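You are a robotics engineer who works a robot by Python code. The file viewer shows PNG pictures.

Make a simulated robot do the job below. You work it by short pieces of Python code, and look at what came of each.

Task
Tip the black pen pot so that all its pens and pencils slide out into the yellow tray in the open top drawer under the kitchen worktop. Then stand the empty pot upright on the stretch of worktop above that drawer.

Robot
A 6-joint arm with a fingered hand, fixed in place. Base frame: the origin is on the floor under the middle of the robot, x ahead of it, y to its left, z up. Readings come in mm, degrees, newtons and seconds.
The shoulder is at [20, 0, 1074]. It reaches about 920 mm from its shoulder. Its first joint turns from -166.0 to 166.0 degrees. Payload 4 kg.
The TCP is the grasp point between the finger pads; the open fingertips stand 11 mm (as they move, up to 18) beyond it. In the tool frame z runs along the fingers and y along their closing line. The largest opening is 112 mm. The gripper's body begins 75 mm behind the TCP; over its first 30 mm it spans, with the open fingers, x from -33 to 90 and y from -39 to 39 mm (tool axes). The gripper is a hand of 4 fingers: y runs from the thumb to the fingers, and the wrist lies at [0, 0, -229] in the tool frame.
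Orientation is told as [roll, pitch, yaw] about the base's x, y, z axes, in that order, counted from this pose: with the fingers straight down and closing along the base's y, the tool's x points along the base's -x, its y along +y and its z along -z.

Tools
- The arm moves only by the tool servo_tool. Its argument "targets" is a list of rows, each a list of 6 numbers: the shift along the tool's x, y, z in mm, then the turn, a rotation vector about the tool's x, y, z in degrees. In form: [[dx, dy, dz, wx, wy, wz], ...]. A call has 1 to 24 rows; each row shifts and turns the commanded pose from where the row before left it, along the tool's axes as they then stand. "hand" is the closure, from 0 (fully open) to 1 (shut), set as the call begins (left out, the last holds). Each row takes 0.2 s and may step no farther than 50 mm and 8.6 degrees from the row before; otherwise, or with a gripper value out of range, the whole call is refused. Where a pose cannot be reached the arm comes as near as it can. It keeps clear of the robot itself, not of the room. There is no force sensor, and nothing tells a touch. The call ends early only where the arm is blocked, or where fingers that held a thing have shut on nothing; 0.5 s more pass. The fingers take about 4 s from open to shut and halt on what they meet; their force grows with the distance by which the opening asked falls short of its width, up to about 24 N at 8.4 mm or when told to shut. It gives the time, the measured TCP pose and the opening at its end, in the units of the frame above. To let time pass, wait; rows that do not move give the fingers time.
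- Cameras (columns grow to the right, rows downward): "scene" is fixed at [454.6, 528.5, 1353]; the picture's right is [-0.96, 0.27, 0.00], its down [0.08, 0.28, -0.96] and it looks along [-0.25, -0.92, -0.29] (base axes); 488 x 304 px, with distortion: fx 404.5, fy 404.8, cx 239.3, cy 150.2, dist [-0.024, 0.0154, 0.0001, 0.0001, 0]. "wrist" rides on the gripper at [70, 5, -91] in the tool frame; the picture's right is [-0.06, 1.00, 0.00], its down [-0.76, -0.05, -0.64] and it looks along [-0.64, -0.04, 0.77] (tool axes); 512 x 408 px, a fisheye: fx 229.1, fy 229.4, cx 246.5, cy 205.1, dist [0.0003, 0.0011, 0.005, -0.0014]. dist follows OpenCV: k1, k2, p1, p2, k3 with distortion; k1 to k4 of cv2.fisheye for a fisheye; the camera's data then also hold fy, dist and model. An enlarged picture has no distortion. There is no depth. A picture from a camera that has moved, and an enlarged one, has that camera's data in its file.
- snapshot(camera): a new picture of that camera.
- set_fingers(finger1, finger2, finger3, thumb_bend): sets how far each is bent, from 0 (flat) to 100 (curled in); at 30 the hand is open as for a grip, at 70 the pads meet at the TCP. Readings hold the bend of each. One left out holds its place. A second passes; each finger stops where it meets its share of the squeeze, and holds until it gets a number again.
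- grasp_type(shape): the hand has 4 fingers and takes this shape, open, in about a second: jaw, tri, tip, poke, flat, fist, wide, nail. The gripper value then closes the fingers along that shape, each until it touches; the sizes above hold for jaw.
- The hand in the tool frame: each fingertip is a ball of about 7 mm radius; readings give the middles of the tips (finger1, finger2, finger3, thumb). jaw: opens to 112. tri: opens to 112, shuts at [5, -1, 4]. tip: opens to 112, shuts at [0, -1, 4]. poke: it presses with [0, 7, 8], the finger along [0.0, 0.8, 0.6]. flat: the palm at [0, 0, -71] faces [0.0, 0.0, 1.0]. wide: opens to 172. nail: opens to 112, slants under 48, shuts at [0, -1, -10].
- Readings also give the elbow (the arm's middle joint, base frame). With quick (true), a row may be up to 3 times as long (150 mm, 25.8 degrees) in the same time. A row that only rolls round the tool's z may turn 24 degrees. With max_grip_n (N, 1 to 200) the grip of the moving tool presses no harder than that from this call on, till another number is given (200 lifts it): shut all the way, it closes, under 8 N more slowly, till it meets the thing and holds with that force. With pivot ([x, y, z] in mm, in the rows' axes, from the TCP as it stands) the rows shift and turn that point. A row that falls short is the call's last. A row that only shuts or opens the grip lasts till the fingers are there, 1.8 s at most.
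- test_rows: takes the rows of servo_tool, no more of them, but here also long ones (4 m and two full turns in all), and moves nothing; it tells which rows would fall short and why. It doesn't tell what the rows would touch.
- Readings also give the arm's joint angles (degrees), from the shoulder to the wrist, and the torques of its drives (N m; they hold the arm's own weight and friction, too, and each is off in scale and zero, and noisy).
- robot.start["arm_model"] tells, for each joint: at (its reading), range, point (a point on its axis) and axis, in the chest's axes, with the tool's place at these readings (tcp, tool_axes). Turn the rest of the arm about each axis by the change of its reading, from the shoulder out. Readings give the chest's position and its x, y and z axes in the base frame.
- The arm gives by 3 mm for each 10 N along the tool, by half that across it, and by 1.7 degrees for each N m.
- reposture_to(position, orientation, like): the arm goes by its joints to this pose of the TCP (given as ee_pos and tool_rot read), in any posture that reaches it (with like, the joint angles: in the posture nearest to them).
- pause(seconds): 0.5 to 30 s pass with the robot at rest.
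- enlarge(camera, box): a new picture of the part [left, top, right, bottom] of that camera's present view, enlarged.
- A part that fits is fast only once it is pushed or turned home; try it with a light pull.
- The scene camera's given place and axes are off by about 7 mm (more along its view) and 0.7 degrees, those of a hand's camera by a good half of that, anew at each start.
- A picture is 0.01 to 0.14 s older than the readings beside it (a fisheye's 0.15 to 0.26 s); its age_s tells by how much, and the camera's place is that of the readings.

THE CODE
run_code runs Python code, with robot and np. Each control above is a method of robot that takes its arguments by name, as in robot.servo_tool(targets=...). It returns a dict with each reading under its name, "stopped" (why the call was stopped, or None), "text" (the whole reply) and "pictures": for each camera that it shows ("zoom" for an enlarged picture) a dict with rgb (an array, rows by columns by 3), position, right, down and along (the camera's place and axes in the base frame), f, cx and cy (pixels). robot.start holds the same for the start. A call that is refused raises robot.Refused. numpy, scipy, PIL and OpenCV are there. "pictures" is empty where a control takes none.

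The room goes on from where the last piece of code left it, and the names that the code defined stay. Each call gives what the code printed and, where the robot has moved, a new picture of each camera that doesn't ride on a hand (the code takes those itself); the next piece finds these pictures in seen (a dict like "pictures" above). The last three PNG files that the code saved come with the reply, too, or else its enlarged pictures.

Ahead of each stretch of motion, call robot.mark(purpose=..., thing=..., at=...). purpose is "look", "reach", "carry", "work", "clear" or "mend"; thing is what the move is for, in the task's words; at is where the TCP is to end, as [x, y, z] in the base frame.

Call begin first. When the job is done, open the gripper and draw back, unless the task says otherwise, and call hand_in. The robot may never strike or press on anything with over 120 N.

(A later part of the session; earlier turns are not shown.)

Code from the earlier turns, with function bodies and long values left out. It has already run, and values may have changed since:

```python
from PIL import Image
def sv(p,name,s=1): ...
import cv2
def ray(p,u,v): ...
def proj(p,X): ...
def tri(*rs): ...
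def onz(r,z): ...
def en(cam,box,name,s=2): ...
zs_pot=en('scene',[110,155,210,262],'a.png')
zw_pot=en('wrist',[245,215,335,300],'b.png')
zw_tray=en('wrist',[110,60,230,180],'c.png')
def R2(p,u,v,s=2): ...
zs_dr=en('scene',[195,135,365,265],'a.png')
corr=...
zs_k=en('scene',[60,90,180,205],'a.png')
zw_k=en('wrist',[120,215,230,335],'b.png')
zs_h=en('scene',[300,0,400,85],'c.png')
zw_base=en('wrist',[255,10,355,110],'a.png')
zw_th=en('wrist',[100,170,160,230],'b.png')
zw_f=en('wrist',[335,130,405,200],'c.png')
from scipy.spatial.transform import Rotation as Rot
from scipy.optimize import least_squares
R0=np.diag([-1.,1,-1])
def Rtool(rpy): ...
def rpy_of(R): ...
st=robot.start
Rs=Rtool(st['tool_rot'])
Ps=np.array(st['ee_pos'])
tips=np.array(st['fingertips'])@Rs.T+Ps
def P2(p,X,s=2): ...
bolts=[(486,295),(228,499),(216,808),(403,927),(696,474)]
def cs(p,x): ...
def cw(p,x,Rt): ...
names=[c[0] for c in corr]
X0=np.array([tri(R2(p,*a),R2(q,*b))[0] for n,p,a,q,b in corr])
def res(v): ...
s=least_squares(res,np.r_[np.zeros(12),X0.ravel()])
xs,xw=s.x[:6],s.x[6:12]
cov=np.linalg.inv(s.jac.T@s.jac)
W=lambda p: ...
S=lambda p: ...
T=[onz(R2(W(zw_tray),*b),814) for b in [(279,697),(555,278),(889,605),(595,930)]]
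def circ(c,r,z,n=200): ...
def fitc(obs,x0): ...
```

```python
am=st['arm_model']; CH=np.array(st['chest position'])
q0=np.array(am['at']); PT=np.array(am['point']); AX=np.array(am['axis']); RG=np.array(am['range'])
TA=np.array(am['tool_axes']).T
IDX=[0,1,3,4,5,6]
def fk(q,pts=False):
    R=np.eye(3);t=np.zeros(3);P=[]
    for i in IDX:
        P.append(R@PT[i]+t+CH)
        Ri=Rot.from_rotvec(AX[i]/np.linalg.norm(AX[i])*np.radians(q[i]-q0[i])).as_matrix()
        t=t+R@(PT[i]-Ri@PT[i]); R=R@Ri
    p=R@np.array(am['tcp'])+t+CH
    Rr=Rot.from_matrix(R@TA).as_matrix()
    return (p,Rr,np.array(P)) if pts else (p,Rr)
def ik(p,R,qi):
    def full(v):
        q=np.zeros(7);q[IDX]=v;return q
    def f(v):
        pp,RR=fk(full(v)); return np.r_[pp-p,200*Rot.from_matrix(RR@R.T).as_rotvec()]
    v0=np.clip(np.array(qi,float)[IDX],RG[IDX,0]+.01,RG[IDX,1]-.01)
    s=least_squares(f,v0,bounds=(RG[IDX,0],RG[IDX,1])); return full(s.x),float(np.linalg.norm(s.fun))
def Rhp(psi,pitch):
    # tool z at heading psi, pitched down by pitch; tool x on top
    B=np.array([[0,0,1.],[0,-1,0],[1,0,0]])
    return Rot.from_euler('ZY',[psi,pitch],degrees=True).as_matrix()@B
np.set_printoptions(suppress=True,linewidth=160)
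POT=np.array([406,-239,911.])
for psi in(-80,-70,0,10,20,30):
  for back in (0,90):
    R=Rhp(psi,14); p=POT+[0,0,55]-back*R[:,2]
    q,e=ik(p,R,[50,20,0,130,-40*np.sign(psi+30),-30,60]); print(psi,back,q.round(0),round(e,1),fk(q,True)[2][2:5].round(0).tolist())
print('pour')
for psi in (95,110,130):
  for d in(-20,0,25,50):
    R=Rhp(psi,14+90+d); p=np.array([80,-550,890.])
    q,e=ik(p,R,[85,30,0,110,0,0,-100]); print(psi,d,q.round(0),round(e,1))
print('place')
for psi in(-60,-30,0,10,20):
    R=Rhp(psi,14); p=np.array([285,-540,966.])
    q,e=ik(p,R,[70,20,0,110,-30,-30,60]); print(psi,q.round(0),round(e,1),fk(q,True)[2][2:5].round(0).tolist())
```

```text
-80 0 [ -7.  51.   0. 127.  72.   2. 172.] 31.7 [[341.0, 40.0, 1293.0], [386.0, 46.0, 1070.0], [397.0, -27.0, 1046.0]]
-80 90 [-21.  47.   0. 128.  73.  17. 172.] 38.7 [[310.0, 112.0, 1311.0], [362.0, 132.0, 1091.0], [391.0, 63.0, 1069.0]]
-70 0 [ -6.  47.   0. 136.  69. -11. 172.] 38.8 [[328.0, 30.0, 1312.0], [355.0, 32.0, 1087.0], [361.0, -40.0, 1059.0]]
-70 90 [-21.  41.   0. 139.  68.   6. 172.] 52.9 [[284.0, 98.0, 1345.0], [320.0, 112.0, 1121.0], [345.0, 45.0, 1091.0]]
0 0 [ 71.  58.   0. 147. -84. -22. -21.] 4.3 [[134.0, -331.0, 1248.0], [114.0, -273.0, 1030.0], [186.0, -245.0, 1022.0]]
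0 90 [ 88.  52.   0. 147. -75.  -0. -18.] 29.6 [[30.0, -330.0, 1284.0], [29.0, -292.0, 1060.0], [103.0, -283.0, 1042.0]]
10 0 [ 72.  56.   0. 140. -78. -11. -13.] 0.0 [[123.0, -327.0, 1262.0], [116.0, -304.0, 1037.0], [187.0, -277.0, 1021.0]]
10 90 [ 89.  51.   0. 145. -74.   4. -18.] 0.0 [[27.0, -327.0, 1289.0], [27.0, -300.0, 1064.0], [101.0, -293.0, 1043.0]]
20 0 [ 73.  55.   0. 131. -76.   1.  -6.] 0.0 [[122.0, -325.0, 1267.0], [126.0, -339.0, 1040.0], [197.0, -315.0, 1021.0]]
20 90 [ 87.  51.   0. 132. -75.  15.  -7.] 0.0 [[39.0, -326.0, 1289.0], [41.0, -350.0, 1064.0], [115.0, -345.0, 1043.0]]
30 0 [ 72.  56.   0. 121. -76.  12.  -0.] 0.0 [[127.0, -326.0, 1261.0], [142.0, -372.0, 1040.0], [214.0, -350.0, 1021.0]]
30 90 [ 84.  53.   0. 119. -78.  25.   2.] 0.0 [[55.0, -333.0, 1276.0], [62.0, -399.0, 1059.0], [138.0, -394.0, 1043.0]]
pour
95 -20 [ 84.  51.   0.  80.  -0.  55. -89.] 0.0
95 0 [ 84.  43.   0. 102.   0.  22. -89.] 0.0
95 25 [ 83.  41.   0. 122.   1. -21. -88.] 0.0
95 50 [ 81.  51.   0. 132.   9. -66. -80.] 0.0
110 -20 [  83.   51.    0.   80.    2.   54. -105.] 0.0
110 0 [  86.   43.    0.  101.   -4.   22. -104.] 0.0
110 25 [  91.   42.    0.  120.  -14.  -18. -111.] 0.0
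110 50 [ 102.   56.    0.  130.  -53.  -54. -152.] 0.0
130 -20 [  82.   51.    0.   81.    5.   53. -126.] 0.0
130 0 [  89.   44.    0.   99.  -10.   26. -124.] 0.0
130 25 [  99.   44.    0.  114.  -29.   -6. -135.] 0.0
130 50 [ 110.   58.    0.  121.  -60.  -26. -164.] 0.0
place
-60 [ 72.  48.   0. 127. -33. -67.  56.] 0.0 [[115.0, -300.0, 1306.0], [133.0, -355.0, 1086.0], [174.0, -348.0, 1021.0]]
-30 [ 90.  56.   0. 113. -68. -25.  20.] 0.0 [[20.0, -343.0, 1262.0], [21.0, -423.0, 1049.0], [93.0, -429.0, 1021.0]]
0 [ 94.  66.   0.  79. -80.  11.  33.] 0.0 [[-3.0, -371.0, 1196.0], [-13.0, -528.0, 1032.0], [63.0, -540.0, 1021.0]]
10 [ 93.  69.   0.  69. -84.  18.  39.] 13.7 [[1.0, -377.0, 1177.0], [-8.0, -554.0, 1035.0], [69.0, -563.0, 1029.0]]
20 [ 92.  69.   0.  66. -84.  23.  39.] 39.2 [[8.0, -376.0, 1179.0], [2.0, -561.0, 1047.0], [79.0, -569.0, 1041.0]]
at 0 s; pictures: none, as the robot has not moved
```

```python
from scipy.spatial.transform import Slerp
CP,CR=Ps.copy(),Rs.copy()
def to_rows(poses,p=None,R=None):
    p=CP if p is None else p; R=CR if R is None else R; rows=[]
    for pp,RR in poses:
        rows.append([float(x) for x in np.r_[R.T@(pp-p),np.degrees(Rot.from_matrix(R.T@RR).as_rotvec())]]); p,R=pp,RR
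    return rows
def resample(dense,n,vm=45.,wm=8.3,ramp=0.15):
    P=np.array([d[0] for d in dense]); Rr=Rot.from_matrix(np.array([d[1] for d in dense]))
    ds=np.maximum(np.linalg.norm(np.diff(P,axis=0),axis=1)/vm,np.degrees((Rr[:-1].inv()*Rr[1:]).magnitude())/wm)+1e-9
    s=np.r_[0,np.cumsum(ds)]
    t=(np.arange(n)+.5)/n; v=np.minimum(1,np.minimum(t,1-t)/ramp); u=np.minimum(np.cumsum(v)/v.sum(),1)*s[-1]
    sl=Slerp(s,Rr)
    return [(np.array([np.interp(x,s,P[:,k]) for k in range(3)]),sl(x).as_matrix()) for x in u],s[-1]
def stats(rows):
    a=np.array(rows); return len(a),np.linalg.norm(a[:,:3],axis=1).max().round(1),np.linalg.norm(a[:,3:],axis=1).max().round(2)
def go(poses,**kw):
    global CP,CR,last
    last=robot.servo_tool(targets=to_rows(poses),**kw)
    CP,CR=poses[-1][0].copy(),poses[-1][1].copy()
    print(last['text']); print('cmd',CP.round(1),'rot err',np.degrees(Rot.from_matrix(Rtool(last['tool_rot'])@CR.T).as_rotvec()).round(2))
    return last
AL=13; PSI=15
RGp=Rhp(PSI,AL); PG=POT+[0,0,56]
Ppre=PG-105*RGp[:,2]+[0,0,10]
qpre,e=ik(Ppre,RGp,[88,51,0,138,-74,10,-12]); print(qpre,e,Ppre)
dense=[fk(q0+(qpre-q0)*t) for t in np.linspace(0,1,80)]
dense[0]=(CP,CR)
poses,L=resample(dense,24,ramp=0.1); print(L,stats(to_rows(poses)))
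for p,R in poses[::2]: print(p.round(0),R[:,2].round(2))
print(robot.test_rows(targets=to_rows(poses))['text'])
```

```text
[ 90.55086248  49.37524725   0.         138.66295848 -74.56181888  13.1301618  -11.60968806] 1.2996207753180775e-12 [ 307.17723296 -265.47948062 1000.61986071]
27.702551520205386 (24, np.float64(29.4), np.float64(10.61))
[ -34. -329. 1270.] [-0.  0. -1.]
[ -33. -349. 1234.] [-0.03  0.03 -1.  ]
[ -24. -370. 1189.] [-0.04  0.06 -1.  ]
[  -8. -385. 1141.] [-0.02  0.09 -1.  ]
[  16. -391. 1093.] [ 0.04  0.11 -0.99]
[  48. -388. 1048.] [ 0.12  0.15 -0.98]
[  86. -375. 1007.] [ 0.23  0.2  -0.95]
[ 130. -354.  976.] [ 0.36  0.25 -0.9 ]
[ 178. -325.  957.] [ 0.51  0.31 -0.8 ]
[ 227. -295.  955.] [ 0.68  0.35 -0.65]
[ 273. -272.  972.] [ 0.83  0.34 -0.45]
[ 304. -265.  997.] [ 0.93  0.27 -0.25]
every row is in reach
fingertips at the last pose, as now bent (base frame): [[332.0, -322.0, 1017.0], [328.0, -323.0, 999.0], [324.0, -325.0, 980.0], [293.0, -202.0, 999.0]]
at 0 s; pictures: scene
```

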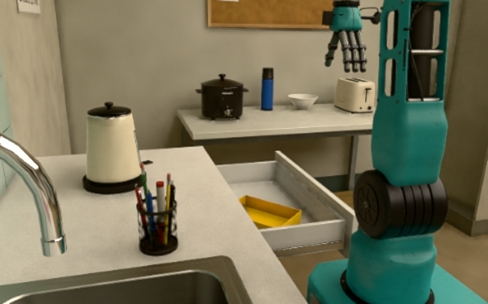

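```python
def bez(pts,t):
    pts=[np.array(p,float) for p in pts]
    while len(pts)>1: pts=[a+(b-a)*t for a,b in zip(pts,pts[1:])]
    return pts[0]
def chk(poses,q,step=2):
    for i,(p,R) in enumerate(poses):
        q,e=ik(p,R,q)
        if i%step==0 or i==len(poses)-1: print(i,p.round(0),R[:,2].round(2),q.round(0),round(e,1))
    return q
sl=Slerp([0,1],Rot.from_matrix([CR,RGp])); print(np.degrees(Rot.from_matrix(RGp@CR.T).as_rotvec()))
dense=[(bez([CP,[120,-330,1150],Ppre-[70,18,-35],Ppre],t),sl(t).as_matrix()) for t in np.linspace(0,1,80)]
poses,L=resample(dense,24,ramp=0.1); print(L,stats(to_rows(poses)))
chk(poses,q0)
print(robot.test_rows(targets=to_rows(poses))['text'])
rv=Rot.from_matrix(RGp@CR.T).as_rotvec(); a=np.linalg.norm(rv); rv2=rv/a*(a-2*np.pi)
dense2=[(bez([CP,[120,-330,1150],Ppre-[70,18,-35],Ppre],t),Rot.from_rotvec(rv2*t).as_matrix()@CR) for t in np.linspace(0,1,80)]
poses2,L=resample(dense2,24,ramp=0.06); print(L,stats(to_rows(poses2)))
chk(poses2,q0,1)
print(robot.test_rows(targets=to_rows(poses2))['text'])
```

```text
[ 104.54024713   13.55359796 -131.15306051]
20.273027096834646 (24, np.float64(26.8), np.float64(7.77))
0 [ -29. -325. 1271.] [-0.    0.02 -1.  ] [ 98.  -1.   0.  91.   1.  91. 172.] 0.6
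2 [   4. -325. 1243.] [-0.    0.15 -0.99] [ 89.   3.   0.  93.  21.  93. 172.] 3.9
4 [  44. -323. 1210.] [ 0.02  0.31 -0.95] [ 80.  10.   0.  92.  41.  97. 172.] 0.9
6 [  82. -320. 1177.] [ 0.09  0.46 -0.88] [ 75.  19.   0.  90.  62. 103. 167.] 0.0
8 [ 118. -314. 1147.] [ 0.18  0.57 -0.8 ] [ 73.  27.   0.  90.  76. 110. 166.] 0.0
10 [ 152. -308. 1118.] [ 0.29  0.65 -0.7 ] [ 71.  33.   0.  91.  84. 115. 169.] 16.1
12 [ 184. -300. 1091.] [ 0.42  0.68 -0.6 ] [ 70.  38.   0.  91.  84. 115. 172.] 63.8
14 [ 213. -292. 1066.] [ 0.55  0.67 -0.49] [ 69.  43.   0.  92.  84. 115. 172.] 117.9
16 [ 241. -285. 1045.] [ 0.68  0.62 -0.4 ] [ 70.  48.   0.  93.  84. 115. 172.] 171.8
18 [ 266. -277. 1026.] [ 0.79  0.52 -0.32] [ 70.  52.   0.  95.  84. 115. 172.] 225.0
20 [ 288. -271. 1011.] [ 0.88  0.39 -0.26] [ 72.  56.   0.  97.  84. 115. 172.] 276.9
22 [ 305. -266. 1002.] [ 0.94  0.27 -0.23] [ 74.  59.   0. 100.  84. 115. 172.] 317.9
23 [ 307. -265. 1001.] [ 0.94  0.25 -0.22] [ 74.  60.   0. 100.  84. 115. 172.] 323.1
would fall short: row 11, 12, 13, 14, 15, 16, 17, 18, 19, 20, 21, 22, 23 (row 11: joint 4, 5 at its end (1 is at the shoulder); short by 16.0 mm and 6.0 degrees; another posture of the arm reaches the last pose)
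fingertips at the last pose, as now bent (base frame): [[332.0, -322.0, 1017.0], [328.0, -324.0, 999.0], [324.0, -325.0, 980.0], [293.0, -202.0, 999.0]]
23.100467037068984 (24, np.float64(25.8), np.float64(8.45))
0 [ -27. -325. 1269.] [ 0.01 -0.03 -1.  ] [ 99.  -3.   0.  94.  -3.  87. 172.] 1.8
1 [  -7. -326. 1252.] [ 0.03 -0.12 -0.99] [ 98.  -6.   0. 101.  -9.  79. 172.] 2.7
2 [  13. -325. 1236.] [ 0.06 -0.21 -0.98] [ 98.  -9.   0. 107. -15.  70. 171.] 0.0
3 [  32. -324. 1220.] [ 0.1  -0.29 -0.95] [ 97. -12.   0. 114. -16.  61. 166.] 0.0
4 [  50. -323. 1204.] [ 0.15 -0.36 -0.92] [ 96. -14.   0. 120. -18.  52. 161.] 0.0
5 [  69. -321. 1189.] [ 0.2  -0.42 -0.88] [ 96. -16.   0. 126. -20.  44. 155.] 0.0
6 [  86. -319. 1174.] [ 0.26 -0.47 -0.84] [ 97. -17.   0. 132. -23.  35. 149.] 0.0
7 [ 104. -316. 1159.] [ 0.33 -0.52 -0.79] [ 98. -17.   0. 137. -26.  26. 141.] 0.0
8 [ 120. -314. 1145.] [ 0.4  -0.54 -0.74] [ 99. -16.   0. 143. -31.  18. 132.] 0.0
9 [ 137. -311. 1131.] [ 0.47 -0.56 -0.68] [101. -13.   0. 147. -35.  11. 122.] 3.1
10 [ 153. -307. 1117.] [ 0.54 -0.56 -0.62] [101.  -9.   0. 147. -39.   9. 113.] 18.3
11 [ 168. -304. 1104.] [ 0.62 -0.55 -0.57] [101.  -5.   0. 147. -43.   8. 104.] 31.4
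12 [ 183. -300. 1091.] [ 0.68 -0.52 -0.51] [102.   1.   0. 147. -48.   6.  93.] 41.8
13 [ 197. -297. 1079.] [ 0.75 -0.48 -0.46] [103.   7.   0. 147. -54.   5.  80.] 49.2
14 [ 211. -293. 1068.] [ 0.81 -0.43 -0.4 ] [103.  15.   0. 147. -59.   5.  66.] 52.9
15 [ 225. -289. 1057.] [ 0.86 -0.37 -0.36] [103.  23.   0. 147. -64.   5.  52.] 52.7
16 [ 238. -286. 1047.] [ 0.9  -0.3  -0.32] [103.  30.   0. 147. -68.   5.  38.] 48.9
17 [ 250. -282. 1038.] [ 0.93 -0.22 -0.28] [102.  36.   0. 147. -71.   6.  26.] 41.9
18 [ 262. -278. 1029.] [ 0.96 -0.14 -0.25] [100.  41.   0. 147. -73.   6.  15.] 32.4
19 [ 273. -275. 1021.] [ 0.97 -0.05 -0.23] [ 98.  45.   0. 147. -74.   7.   5.] 21.0
20 [ 284. -272. 1014.] [ 0.97  0.04 -0.22] [ 96.  47.   0. 147. -75.   7.  -3.] 8.5
21 [ 294. -269. 1008.] [ 0.97  0.13 -0.22] [ 94.  49.   0. 145. -75.   8.  -9.] 0.0
22 [ 304. -266. 1002.] [ 0.95  0.22 -0.22] [ 92.  49.   0. 140. -75.  12. -11.] 0.0
23 [ 307. -265. 1001.] [ 0.94  0.25 -0.22] [ 91.  49.   0. 139. -75.  13. -12.] 0.0
would fall short: row 10, 11, 12, 13, 14, 15, 16, 17, 18, 19, 20, 21, 22, 23 (row 10: joint 3 at its end (1 is at the shoulder); short by 5.0 mm and 2.0 degrees; another posture of the arm reaches the last pose)
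fingertips at the last pose, as now bent (base frame): [[332.0, -323.0, 1017.0], [328.0, -324.0, 999.0], [323.0, -325.0, 980.0], [293.0, -203.0, 999.0]]
at 0 s; pictures: scene
```

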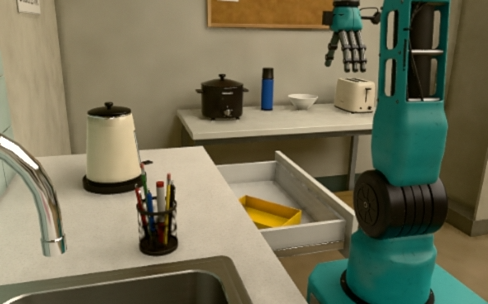

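```python
ts=np.linspace(0,1,25)
def jpath(v,qa,qb,ts):
    c1=qa+(qb-qa)/3; c2=qa+2*(qb-qa)/3; c1=c1.copy();c2=c2.copy(); c1[IDX]+=v[:6]; c2[IDX]+=v[6:]
    return np.array([bez([qa,c1,c2,qb],t) for t in ts])
def cost(v):
    Q=jpath(v,q0,qpre,ts); F=[fk(q) for q in Q]; P=np.array([f[0] for f in F]); Rr=Rot.from_matrix([f[1] for f in F])
    w=np.degrees((Rr[:-1].inv()*Rr[1:]).as_rotvec())
    lim=np.maximum(0,Q[:,IDX]-(RG[IDX,1]-6))+np.maximum(0,(RG[IDX,0]+6)-Q[:,IDX])
    low=np.maximum(0,Ppre[2]+0.3*np.linalg.norm(P[:,:2]-Ppre[:2],axis=1)-P[:,2])
    return np.r_[w.ravel(),np.diff(P,axis=0).ravel()/4,lim.ravel()*2,low/3,np.diff(Q,axis=0).ravel()*0.35]
so=least_squares(cost,np.zeros(12),max_nfev=30)
Q=jpath(so.x,q0,qpre,np.linspace(0,1,100)); dense=[fk(q) for q in Q]; dense[0]=(CP,CR)
poses,L=resample(dense,30,ramp=0.1); print(L,stats(to_rows(poses)))
chk(poses,q0)
print(robot.test_rows(targets=to_rows(poses[:24]))['text'])
```

```text
23.980454452620386 (30, np.float64(19.9), np.float64(7.37))
0 [ -33. -326. 1273.] [-0.   -0.01 -1.  ] [ 92.  -1.   0.  90.  30.  90. 147.] 0.1
2 [ -26. -326. 1264.] [-0.04 -0.07 -1.  ] [ 93.  -4.   0.  96.  17.  84. 150.] 0.0
4 [  -7. -329. 1247.] [-0.03 -0.17 -0.98] [ 92.  -7.   0. 103.   5.  74. 149.] 0.0
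6 [  19. -331. 1226.] [ 0.03 -0.25 -0.97] [ 93. -10.   0. 110.  -5.  66. 145.] 0.0
8 [  50. -332. 1203.] [ 0.12 -0.3  -0.95] [ 94. -11.   0. 116. -15.  57. 138.] 0.0
10 [  81. -330. 1180.] [ 0.23 -0.32 -0.92] [ 95. -10.   0. 122. -23.  49. 129.] 0.0
12 [ 112. -326. 1158.] [ 0.35 -0.31 -0.88] [ 96.  -9.   0. 127. -30.  41. 118.] 0.0
14 [ 142. -322. 1138.] [ 0.47 -0.29 -0.83] [ 98.  -6.   0. 131. -37.  33. 105.] 0.0
16 [ 169. -319. 1120.] [ 0.59 -0.25 -0.77] [ 99.  -1.   0. 135. -44.  26.  90.] 0.0
18 [ 193. -317. 1102.] [ 0.69 -0.2  -0.7 ] [ 99.   5.   0. 138. -50.  21.  74.] 0.0
20 [ 216. -314. 1085.] [ 0.78 -0.13 -0.62] [ 99.  12.   0. 140. -55.  16.  56.] 0.0
22 [ 239. -309. 1065.] [ 0.85 -0.05 -0.53] [ 98.  21.   0. 141. -60.  13.  37.] 0.0
24 [ 263. -300. 1043.] [ 0.9   0.05 -0.43] [ 96.  31.   0. 141. -66.  12.  19.] 0.0
26 [ 288. -284. 1019.] [ 0.93  0.16 -0.32] [ 93.  41.   0. 140. -71.  12.   1.] 0.0
28 [ 305. -268. 1003.] [ 0.94  0.24 -0.24] [ 91.  48.   0. 139. -74.  13. -10.] 0.0
29 [ 307. -265. 1001.] [ 0.94  0.25 -0.22] [ 91.  49.   0. 139. -75.  13. -12.] 0.0
every row is in reach
fingertips at the last pose, as now bent (base frame): [[253.0, -370.0, 1048.0], [244.0, -364.0, 1033.0], [236.0, -357.0, 1017.0], [264.0, -246.0, 1071.0]]
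at 0 s; pictures: scene
```

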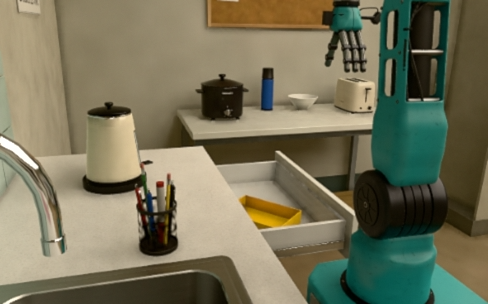

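```python
robot.mark(purpose='reach',thing='black pen pot',at=[float(x) for x in PG])
poses,L=resample(dense,28,ramp=0.1); print(stats(to_rows(poses)))
r1=go(poses[:17])
def wsnap(name=None,s=2):
    r=robot.snapshot(camera='wrist'); p=r['pictures']['wrist']
    if name: sv(p,name,s)
    return p
if r1['stopped'] is None and np.linalg.norm(np.array(r1['ee_pos'])-CP)<6:
    w1=wsnap('w1.png'); R1=Rtool(r1['tool_rot'])
    c=proj(w1,POT+[0,0,70])[0]; z1w=en('wrist',[int(c[0]-75),int(c[1]-75),int(c[0]+75),int(c[1]+75)],'a.png')
    r2=go(poses[17:])
    w2=wsnap('w2.png'); R2t=Rtool(r2['tool_rot'])
```

```text
(28, np.float64(21.1), np.float64(7.89))
t: 3.9
ee_pos: [184.1, -317.9, 1107.6]
tool_rot: [-33.3, 29.2, 107.8]
finger_gap: 111.7
shape: jaw
bend: [30.0, 30.0, 30.0, 30.0]
fingertips: [[19.3, 61.7, 5.4], [0.8, 61.8, 4.6], [-19.0, 61.7, 4.8], [0.4, -63.9, 3.2]]
joint angles: [98.9, 2.3, 0.0, 136.9, -47.1, 23.0, 80.5]
joint torques: [0.36, -7.15, -0.31, -4.79, -0.82, -0.49, -0.18]
elbow: [12.4, -54.8, 1461.5]
joints allow a turn about the tool's z of: [90.0, -250.0]
chest position: [0.1, -0.6, 1074.8]
chest axes: [[1.0, 0.0, 0.0], [0.0, 1.0, 0.0], [0.0, 0.0, 1.0]]
cmd [ 183.6 -317.5 1109.2] rot err [-0.08  0.22 -0.  ]
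a.png (512, 512, 3) 548.5 536.9 447.6
t: 6.6
ee_pos: [306.5, -263.3, 999.8]
tool_rot: [0.2, 76.9, -164.5]
finger_gap: 111.7
shape: jaw
bend: [30.0, 30.0, 30.0, 30.0]
fingertips: [[19.3, 61.7, 5.4], [0.8, 61.8, 4.6], [-19.0, 61.7, 4.8], [0.4, -63.9, 3.2]]
joint angles: [90.6, 49.4, 0.0, 138.5, -74.4, 13.5, -11.6]
joint torques: [0.16, -17.52, -0.24, 0.02, -1.62, 0.2, -0.05]
elbow: [19.5, -321.5, 1298.9]
joints allow a turn about the tool's z of: [180.0, -160.0]
chest position: [0.1, -0.6, 1074.8]
chest axes: [[1.0, 0.0, 0.0], [0.0, 1.0, 0.0], [0.0, 0.0, 1.0]]
cmd [ 307.2 -265.5 1000.6] rot err [-0.07  0.08  0.31]
at 7 s; pictures: scene, w1.png, a.png, w2.png
```

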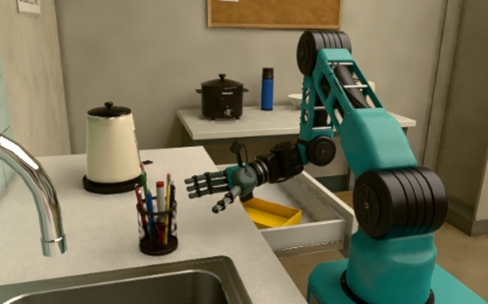

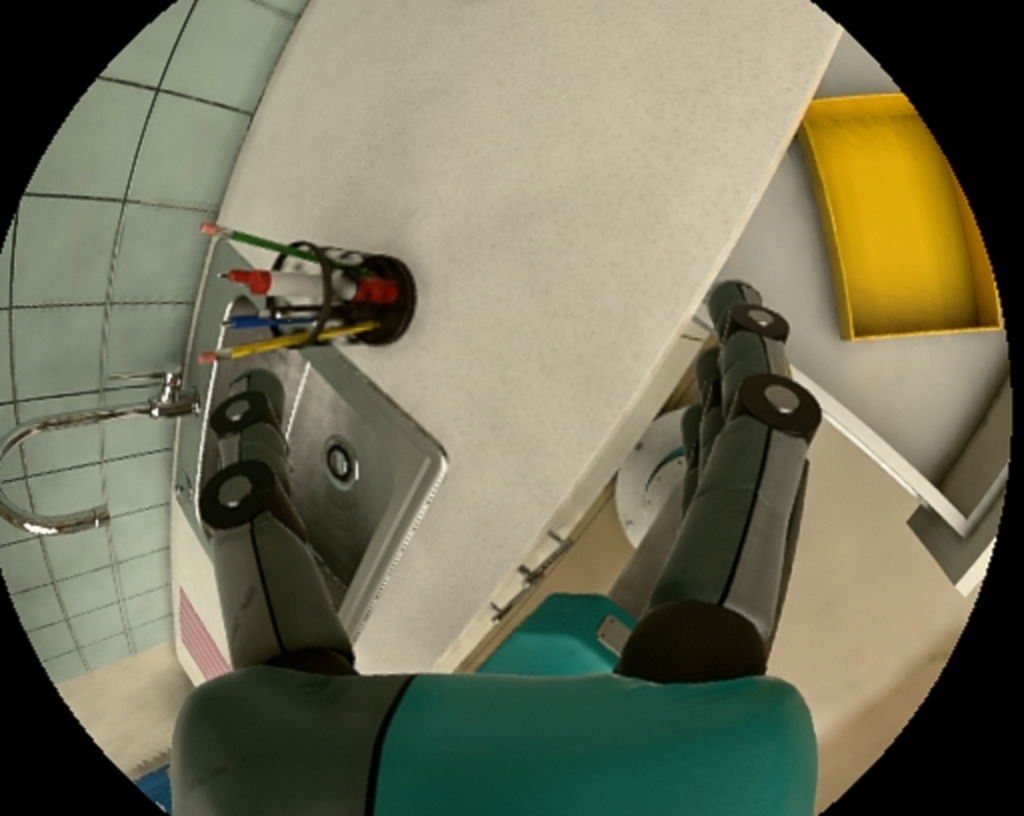

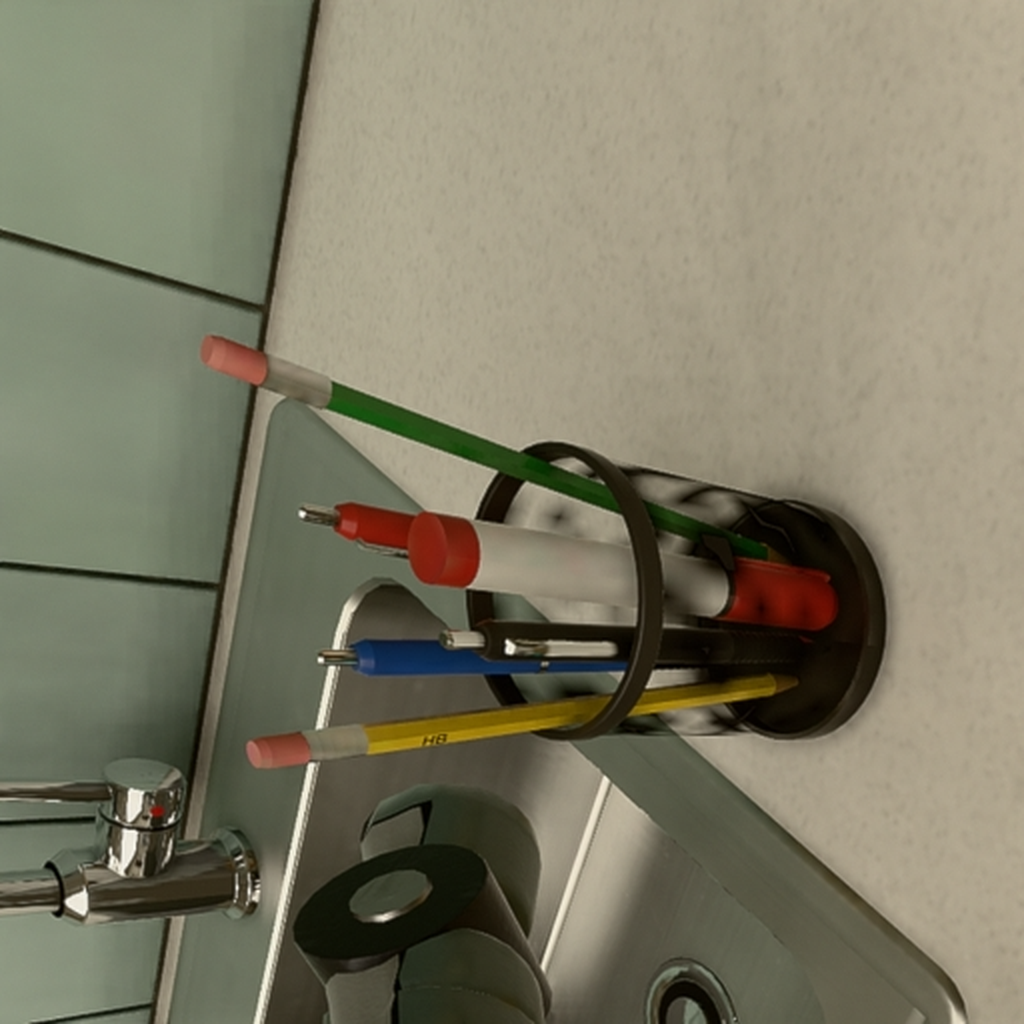

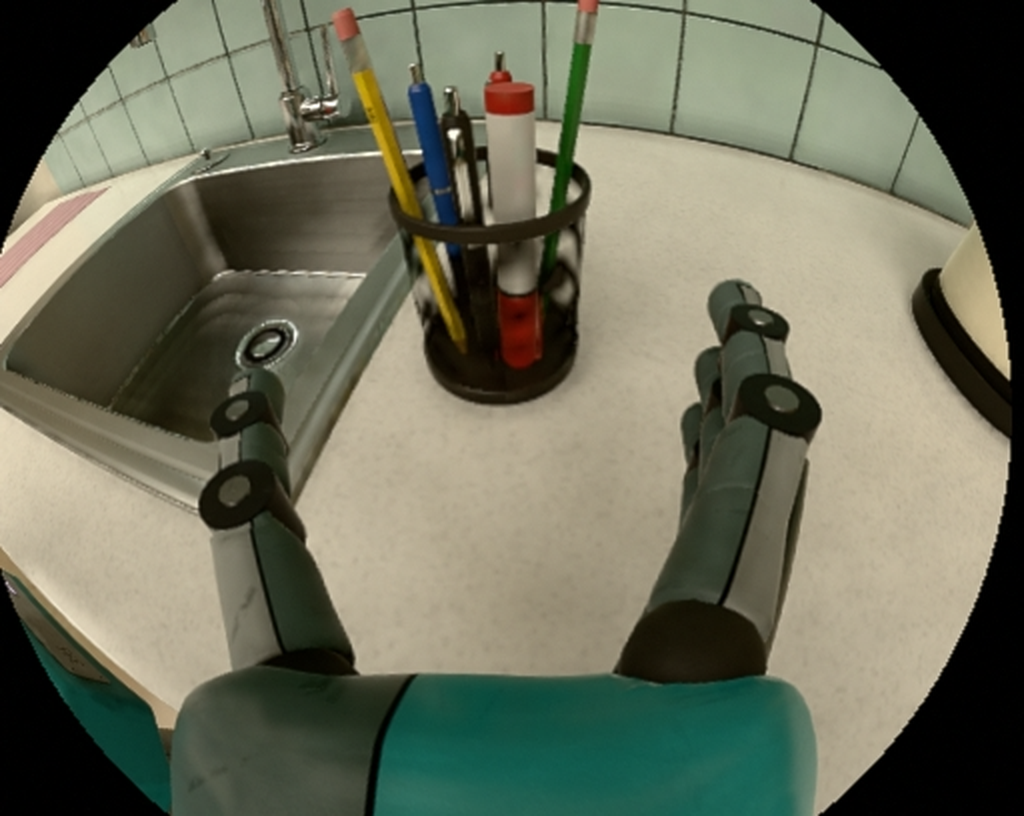

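```python
w2=wsnap()
def overlay(p,curves,name,s=2,raw=None):
    im=cv2.resize(np.array(p['rgb']).astype(np.uint8),None,fx=s,fy=s,interpolation=cv2.INTER_CUBIC)
    for c in curves:
        for u,v in P2(p,c,s):
            if abs(u)<5000 and abs(v)<5000: cv2.circle(im,(int(round(u)),int(round(v))),2 if len(c)<20 else 1,(0,255,255),-1)
    Image.fromarray(im).save(name)
XB=s.x[12:].reshape(-1,3)
overlay(cw(w2,xw,R2t),[circ(POT,40,911,60),circ(POT,40,1010,60),XB[:6]],'a.png')
z2w=en('wrist',[160,0,330,210],'b.png')
zs2=en('scene',[170,120,345,230],'c.png')
tips2=np.array(r2['fingertips'])@R2t.T+r2['ee_pos']; print(P2(S(zs2),tips2))
print(P2(cw(z1w,xw,R1),XB[:6]))
```

```text
b.png (512, 512, 3) 377.4 260.0 503.3
c.png (308, 488, 3) 1125.9 193.1 84.8
[[ 93.6311312  349.13975119]
 [105.81239268 387.57080038]
 [116.55534334 429.19116078]
 [252.33419864 504.40705739]]
[[206.0508457  343.60895342]
 [246.50179676 750.96677501]
 [424.43624149 544.57622582]
 [295.42839197 505.6915201 ]
 [312.76720848 654.72437246]
 [440.7764321  637.32481324]]
at 7 s; pictures: a.png, b.png, c.png
```

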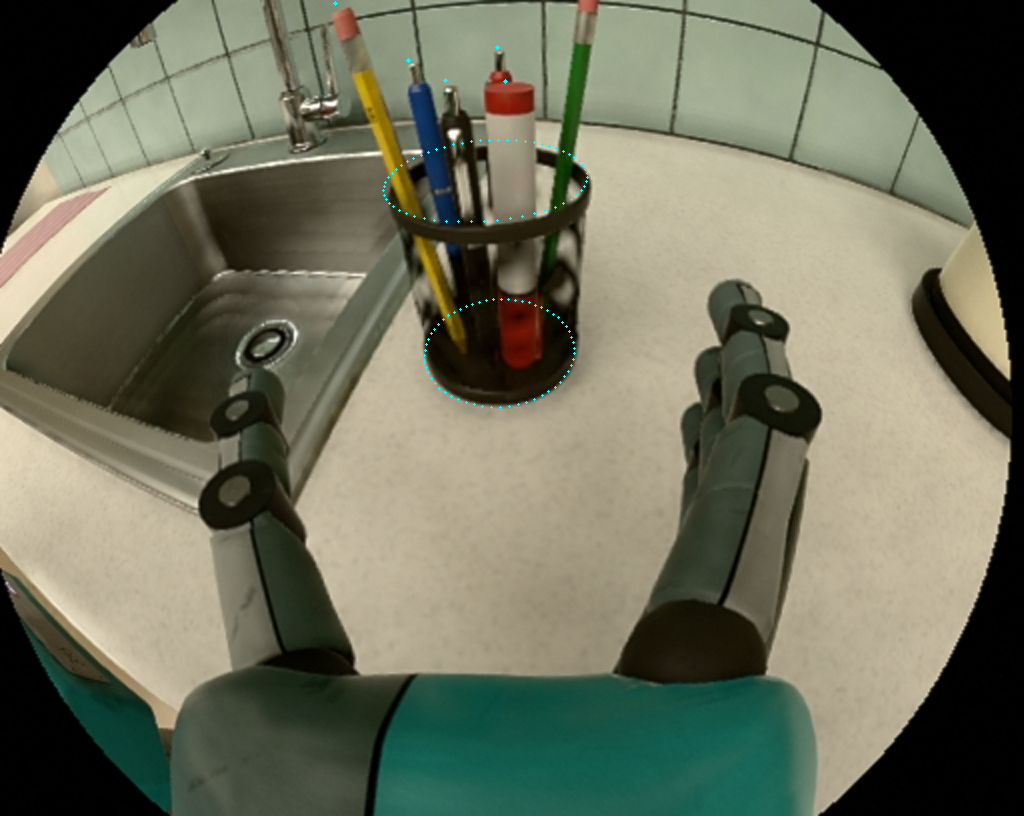

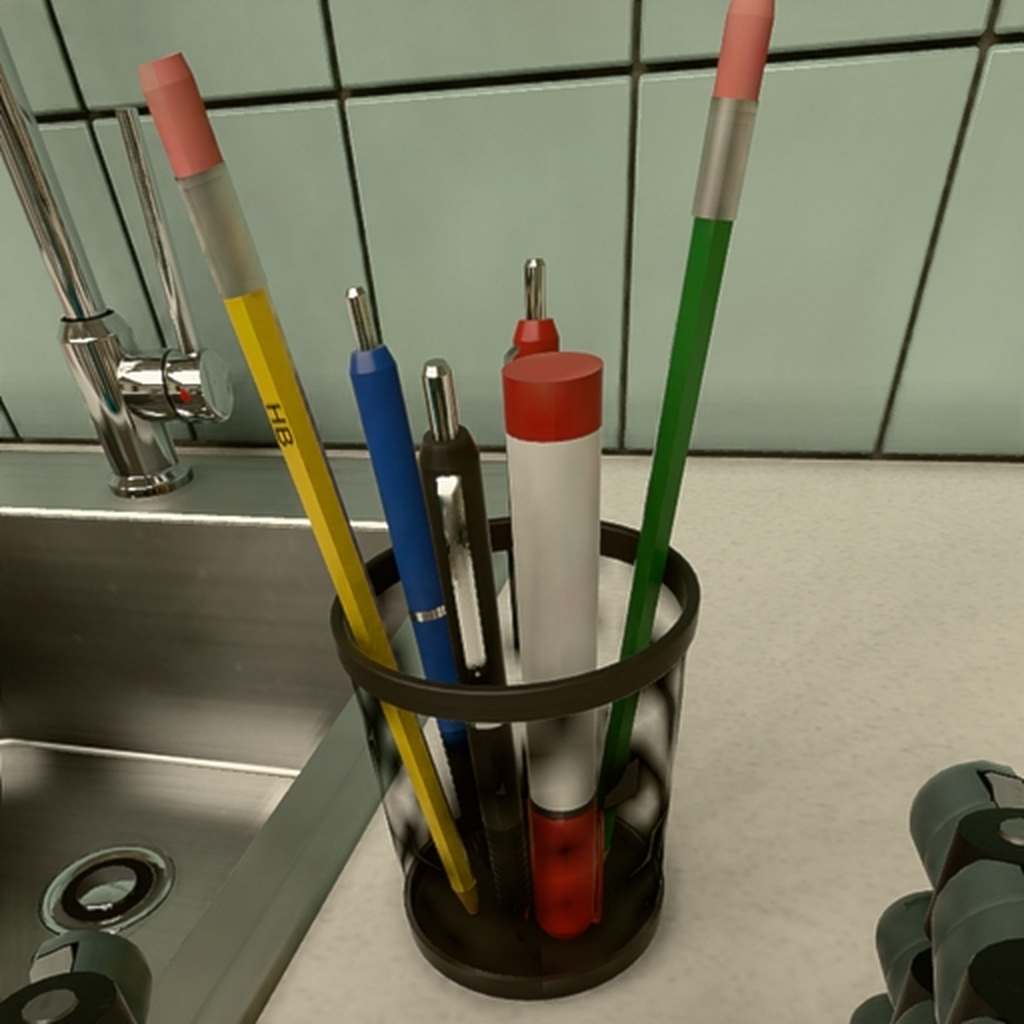

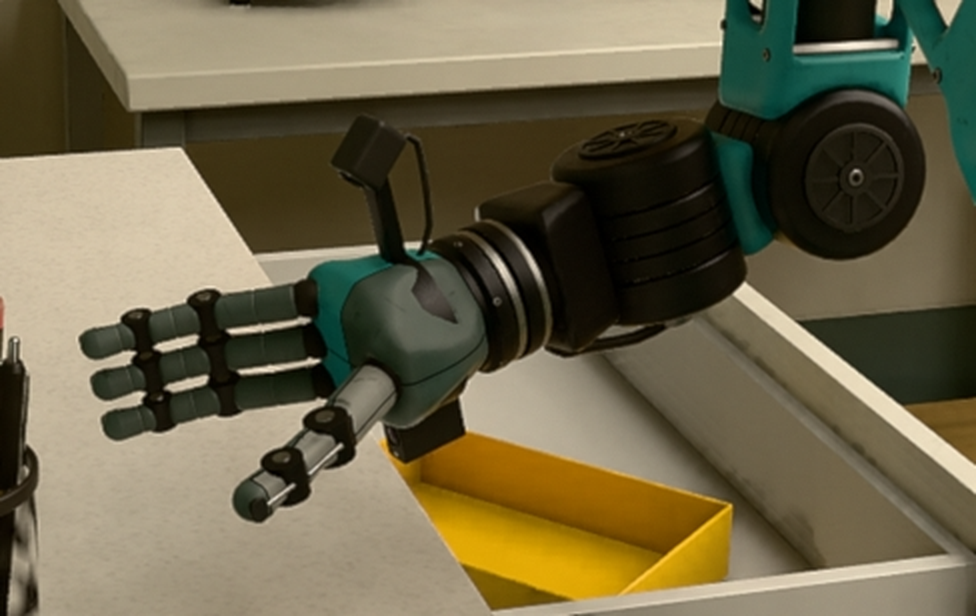

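```python
obs=[]
for n,p,a,q,b in corr: obs+= [(n,p,a,None,0),(n,q,b,Rs,0)]
for n,b in [('green',(207,351)),('yellow',(252,754)),('marker',(428,547)),('red',(300,513)),('blue',(319,659)),('black',(442,640))]: obs.append((n,z1w,b,R1,1))
for n,b in [('yellow',(160,59)),('marker',(553,367)),('red',(535,260)),('blue',(354,289)),('black',(436,362))]: obs.append((n,z2w,b,R2t,2))
obs+=[('trayC',zw_tray,(889,605),Rs,0),('trayC',w1,(851,340),R1,1)]
names2=names+['trayC']
def res2(v):
    xs,xw=v[:6],v[6:12]; e=v[12:30].reshape(3,6); X=dict(zip(names2,v[30:].reshape(-1,3))); r=[xs[:3]/6,xs[3:]/0.5,xw[:3]/3,xw[3:]/0.35,e[:,:3].ravel()/0.7,e[:,3:].ravel()/0.1]
    for n,p,b,Rt,k in obs:
        c=cs(p,xs) if Rt is None else cw(p,xw+e[k],Rt)
        r.append((P2(c,X[n])[0]-b)/1.5)
    r.append(((P2(cs(zs_h,xs),tips)-np.array([(580,503),(523,504),(466,504),(327,463)]))/4).ravel())
    r.append(((P2(cs(zs2,xs),tips2)-np.array([(96,344),(107,384),(118,425),(252,501)]))/3).ravel())
    r.append((P2(cw(zw_th,xw,Rs),tips[3])[0]-(530,510))/30)
    r.append((P2(cw(zw_f,xw,Rs),tips[0])[0]-(425,440))/30)
    D=X
    r.append(np.array([D['trayA'][2]-D['trayB'][2],D['trayA'][2]-D['trayC'][2],D['front_far_in'][2]-D['front_near_in'][2],D['in_near'][2]-D['in_far'][2],*(D['in_far']-D['floor_far'])[:2],*(D['trayA']-D['trayA_in'])[:2]/2])/1.0)
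    return np.concatenate(r)
s2=least_squares(res2,np.r_[xs,xw,np.zeros(18),XB.ravel(),T[2]])
xs,xw=s2.x[:6],s2.x[6:12]; print(xs.round(2),xw.round(2),s2.cost); print(s2.x[12:30].reshape(3,6).round(2))
XD=dict(zip(names2,s2.x[30:].reshape(-1,3)))
for n in XD: print(n,XD[n].round(1))
W2=cw(z2w,xw,R2t); W1=cw(z1w,xw,R1)
print('rim top',fitc([(S(zs_pot),b) for b in [(352,290),(585,275),(450,236),(470,328)]]+[(W(zw_pot),b) for b in [(302,540),(625,520),(385,618),(530,614)]]+[(W2,b) for b in [(331,620),(701,590),(610,522),(500,517),(520,696)]]+[(W1,b) for b in [(466,610),(480,510)]],[406,-239,1007,40]))
print('base',fitc([(S(zs_pot),b) for b in [(470,581),(540,568),(400,567)]]+[(W(zw_pot),b) for b in [(430,152),(330,177),(520,178)]]+[(W2,b) for b in [(535,1000),(450,977),(620,972)]]+[(W1,b) for b in [(886,620),(860,540),(860,705)]],[406,-239,907,40]))
# box corner and camera corner in tool frame (assume y=-12)
def intool(r,Rt,P,y):
    o,d=r; o=Rt.T@(o-P); d=Rt.T@d; return (o+d*(y-o[1])/d[1]).round(1)
for b in [(407,463),(466,435),(331,163),(360,115),(375,190)]: print(b,intool(R2(S(zs2),*b),R2t,np.array(r2['ee_pos']),-12),intool(R2(S(zs2),*b),R2t,np.array(r2['ee_pos']),15))
```

```text
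[-1.88  3.83  4.1   0.53  0.69 -0.17] [-2.18  2.09  1.84  0.17 -0.1   0.18] 23.098941111961572
[[-0.19 -0.06  0.21  0.09  0.   -0.1 ]
 [ 0.13  0.7   0.03 -0.13  0.01  0.13]
 [ 0.4  -0.69 -0.29  0.06 -0.01  0.  ]]
green [ 429.9 -276.2 1084.3]
yellow [ 383.7 -203.3 1084.1]
marker [ 397.9 -252.3 1048.6]
red [ 444.4 -237.7 1054.2]
blue [ 422.7 -207.4 1054.4]
black [ 373.7 -240.5 1054.9]
trayA [  86.2 -674.3  811.1]
trayB [ -47.3 -515.8  811.8]
trayA_in [  86.4 -671.8  769.7]
wt_corner [ 179.9 -950.8  908.6]
front_far_out [-129.7 -926.3  875.3]
front_far_in [-112.9 -926.4  876.6]
front_near_in [-111.8 -328.4  876.9]
in_near [ -99.6 -372.5  845.4]
in_far [ -99.3 -881.8  845.8]
floor_far [ -98.  -881.6  767.3]
trayC [  66.5 -421.6  810.5]
rim top (array([ 407.1, -240.2, 1007.5,   40.9]), array([-0.4, -0.4, -0.3, -1.3, -0.3,  0.4,  0.4,  1.9, -1. ,  0.1, -1. , -1.1,  1.6,  1.8, -0.3]))
base (array([ 406.7, -239.8,  909.4,   38.2]), array([-0.1,  0.6, -0.2, -0.4,  0.2,  0.1,  0.6,  0. ,  1.1, -1. , -0.4, -0.5]))
(407, 463) [-48.6 -12.  -85.4] [-66.6  15.  -98.4]
(466, 435) [ -48.9  -12.  -114.6] [ -66.9   15.  -128.7]
(331, 163) [ 89.7 -12.  -79.8] [ 77.   15.  -92.7]
(360, 115) [103.8 -12.  -96.1] [  91.6   15.  -109.5]
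(375, 190) [ 71.7 -12.  -96. ] [  58.3   15.  -109.4]
at 7 s; pictures: none, as the robot has not moved
```

```python
POT=np.array([407,-240,909.]); PG=POT+[0,0,57]
robot.mark(purpose='reach',thing='black pen pot',at=[float(x) for x in PG])
PGc=PG+[0.6,-1.2,0.5]
dense=[(bez([CP,PGc],t),RGp) for t in np.linspace(0,1,20)]
poses,L=resample(dense,8,ramp=0.3)
r3=go(poses)
w3=wsnap('a.png')
zs3=en('scene',[110,150,290,270],'b.png')
```

```text
t: 8.6
ee_pos: [407.1, -239.1, 964.7]
tool_rot: [-0.2, 77.0, -165.0]
finger_gap: 111.7
shape: jaw
bend: [30.0, 30.0, 30.0, 30.0]
fingertips: [[19.3, 61.7, 5.4], [0.8, 61.8, 4.6], [-19.0, 61.7, 4.8], [0.4, -63.9, 3.2]]
joint angles: [72.8, 56.0, 0.0, 134.2, -77.4, -4.2, -9.5]
joint torques: [-0.52, -18.6, -0.25, -0.02, -1.73, 0.01, -0.09]
elbow: [122.7, -326.6, 1259.5]
joints allow a turn about the tool's z of: [180.0, -160.0]
chest position: [0.1, -0.6, 1074.8]
chest axes: [[1.0, 0.0, 0.0], [0.0, 1.0, 0.0], [0.0, 0.0, 1.0]]
cmd [ 407.6 -241.2  966.5] rot err [0.04 0.01 0.19]
b.png (308, 488, 3) 1036.1 345.2 0.3
at 9 s; pictures: scene, a.png, b.png
```

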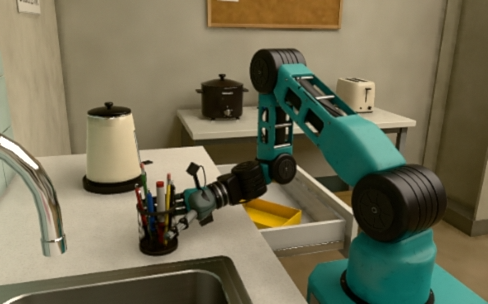

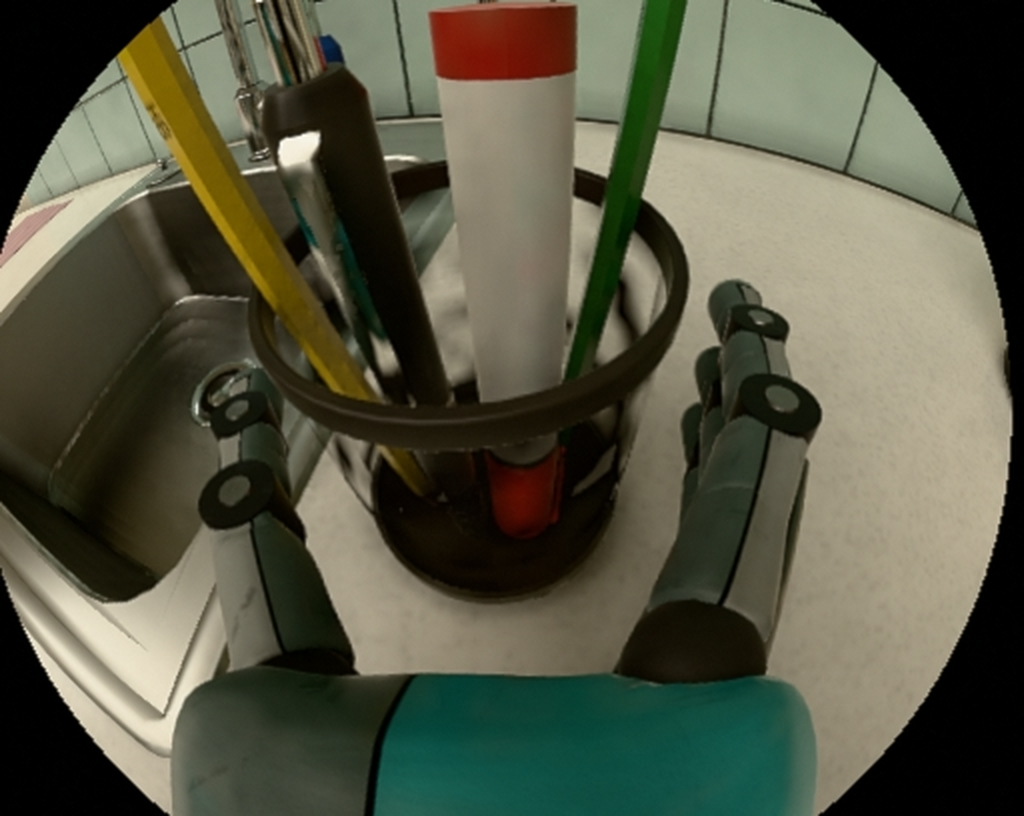

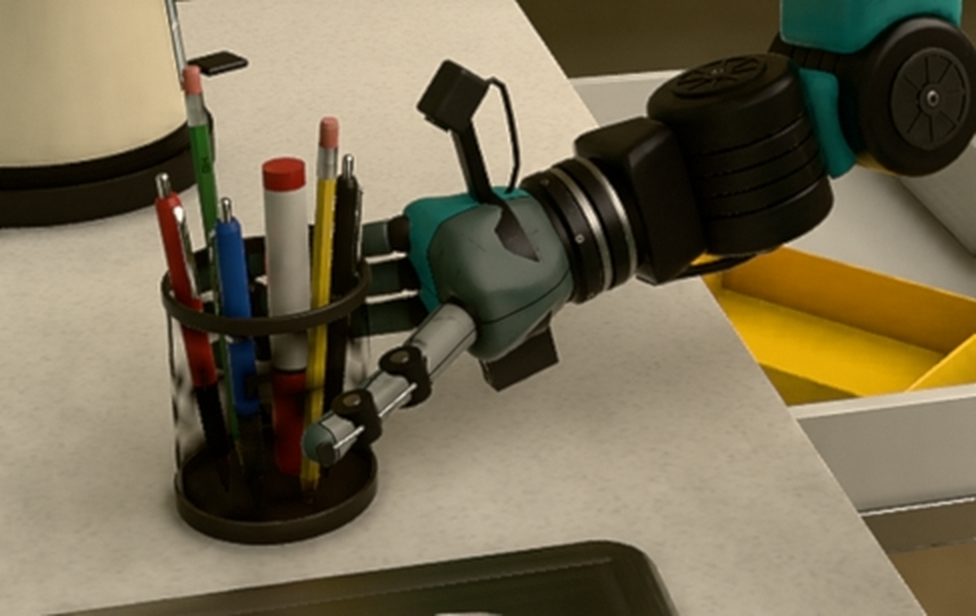

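```python
r4=go([(CP,CR)],hand=1.0,max_grip_n=16)
w4=wsnap()
R4=Rtool(r4['tool_rot'])
overlay(cw(w4,xw,R4),[circ(POT,39,909,60),circ(POT,40,1008,60)],'a.png')
zs3=en('scene',[110,150,290,270],'b.png')
```

```text
t: 10.9
ee_pos: [406.9, -239.1, 964.7]
tool_rot: [-0.1, 76.8, -164.8]
finger_gap: 69.0
shape: jaw
bend: [46.0, 46.0, 46.0, 44.0]
fingertips: [[19.6, 39.9, 4.0], [0.0, 39.5, 3.5], [-19.5, 41.2, 4.3], [0.1, -46.9, 2.4]]
joint angles: [72.8, 56.0, 0.0, 134.3, -77.4, -4.1, -9.5]
joint torques: [-0.03, -19.1, -0.16, 0.21, -1.75, 0.06, -0.14]
elbow: [122.9, -329.0, 1260.0]
joints allow a turn about the tool's z of: [180.0, -160.0]
chest position: [0.1, -0.6, 1074.8]
chest axes: [[1.0, 0.0, 0.0], [0.0, 1.0, 0.0], [0.0, 0.0, 1.0]]
cmd [ 407.6 -241.2  966.5] rot err [-0.03  0.2   0.3 ]
b.png (308, 488, 3) 1036.1 345.2 0.3
at 11 s; pictures: scene, a.png, b.png
```

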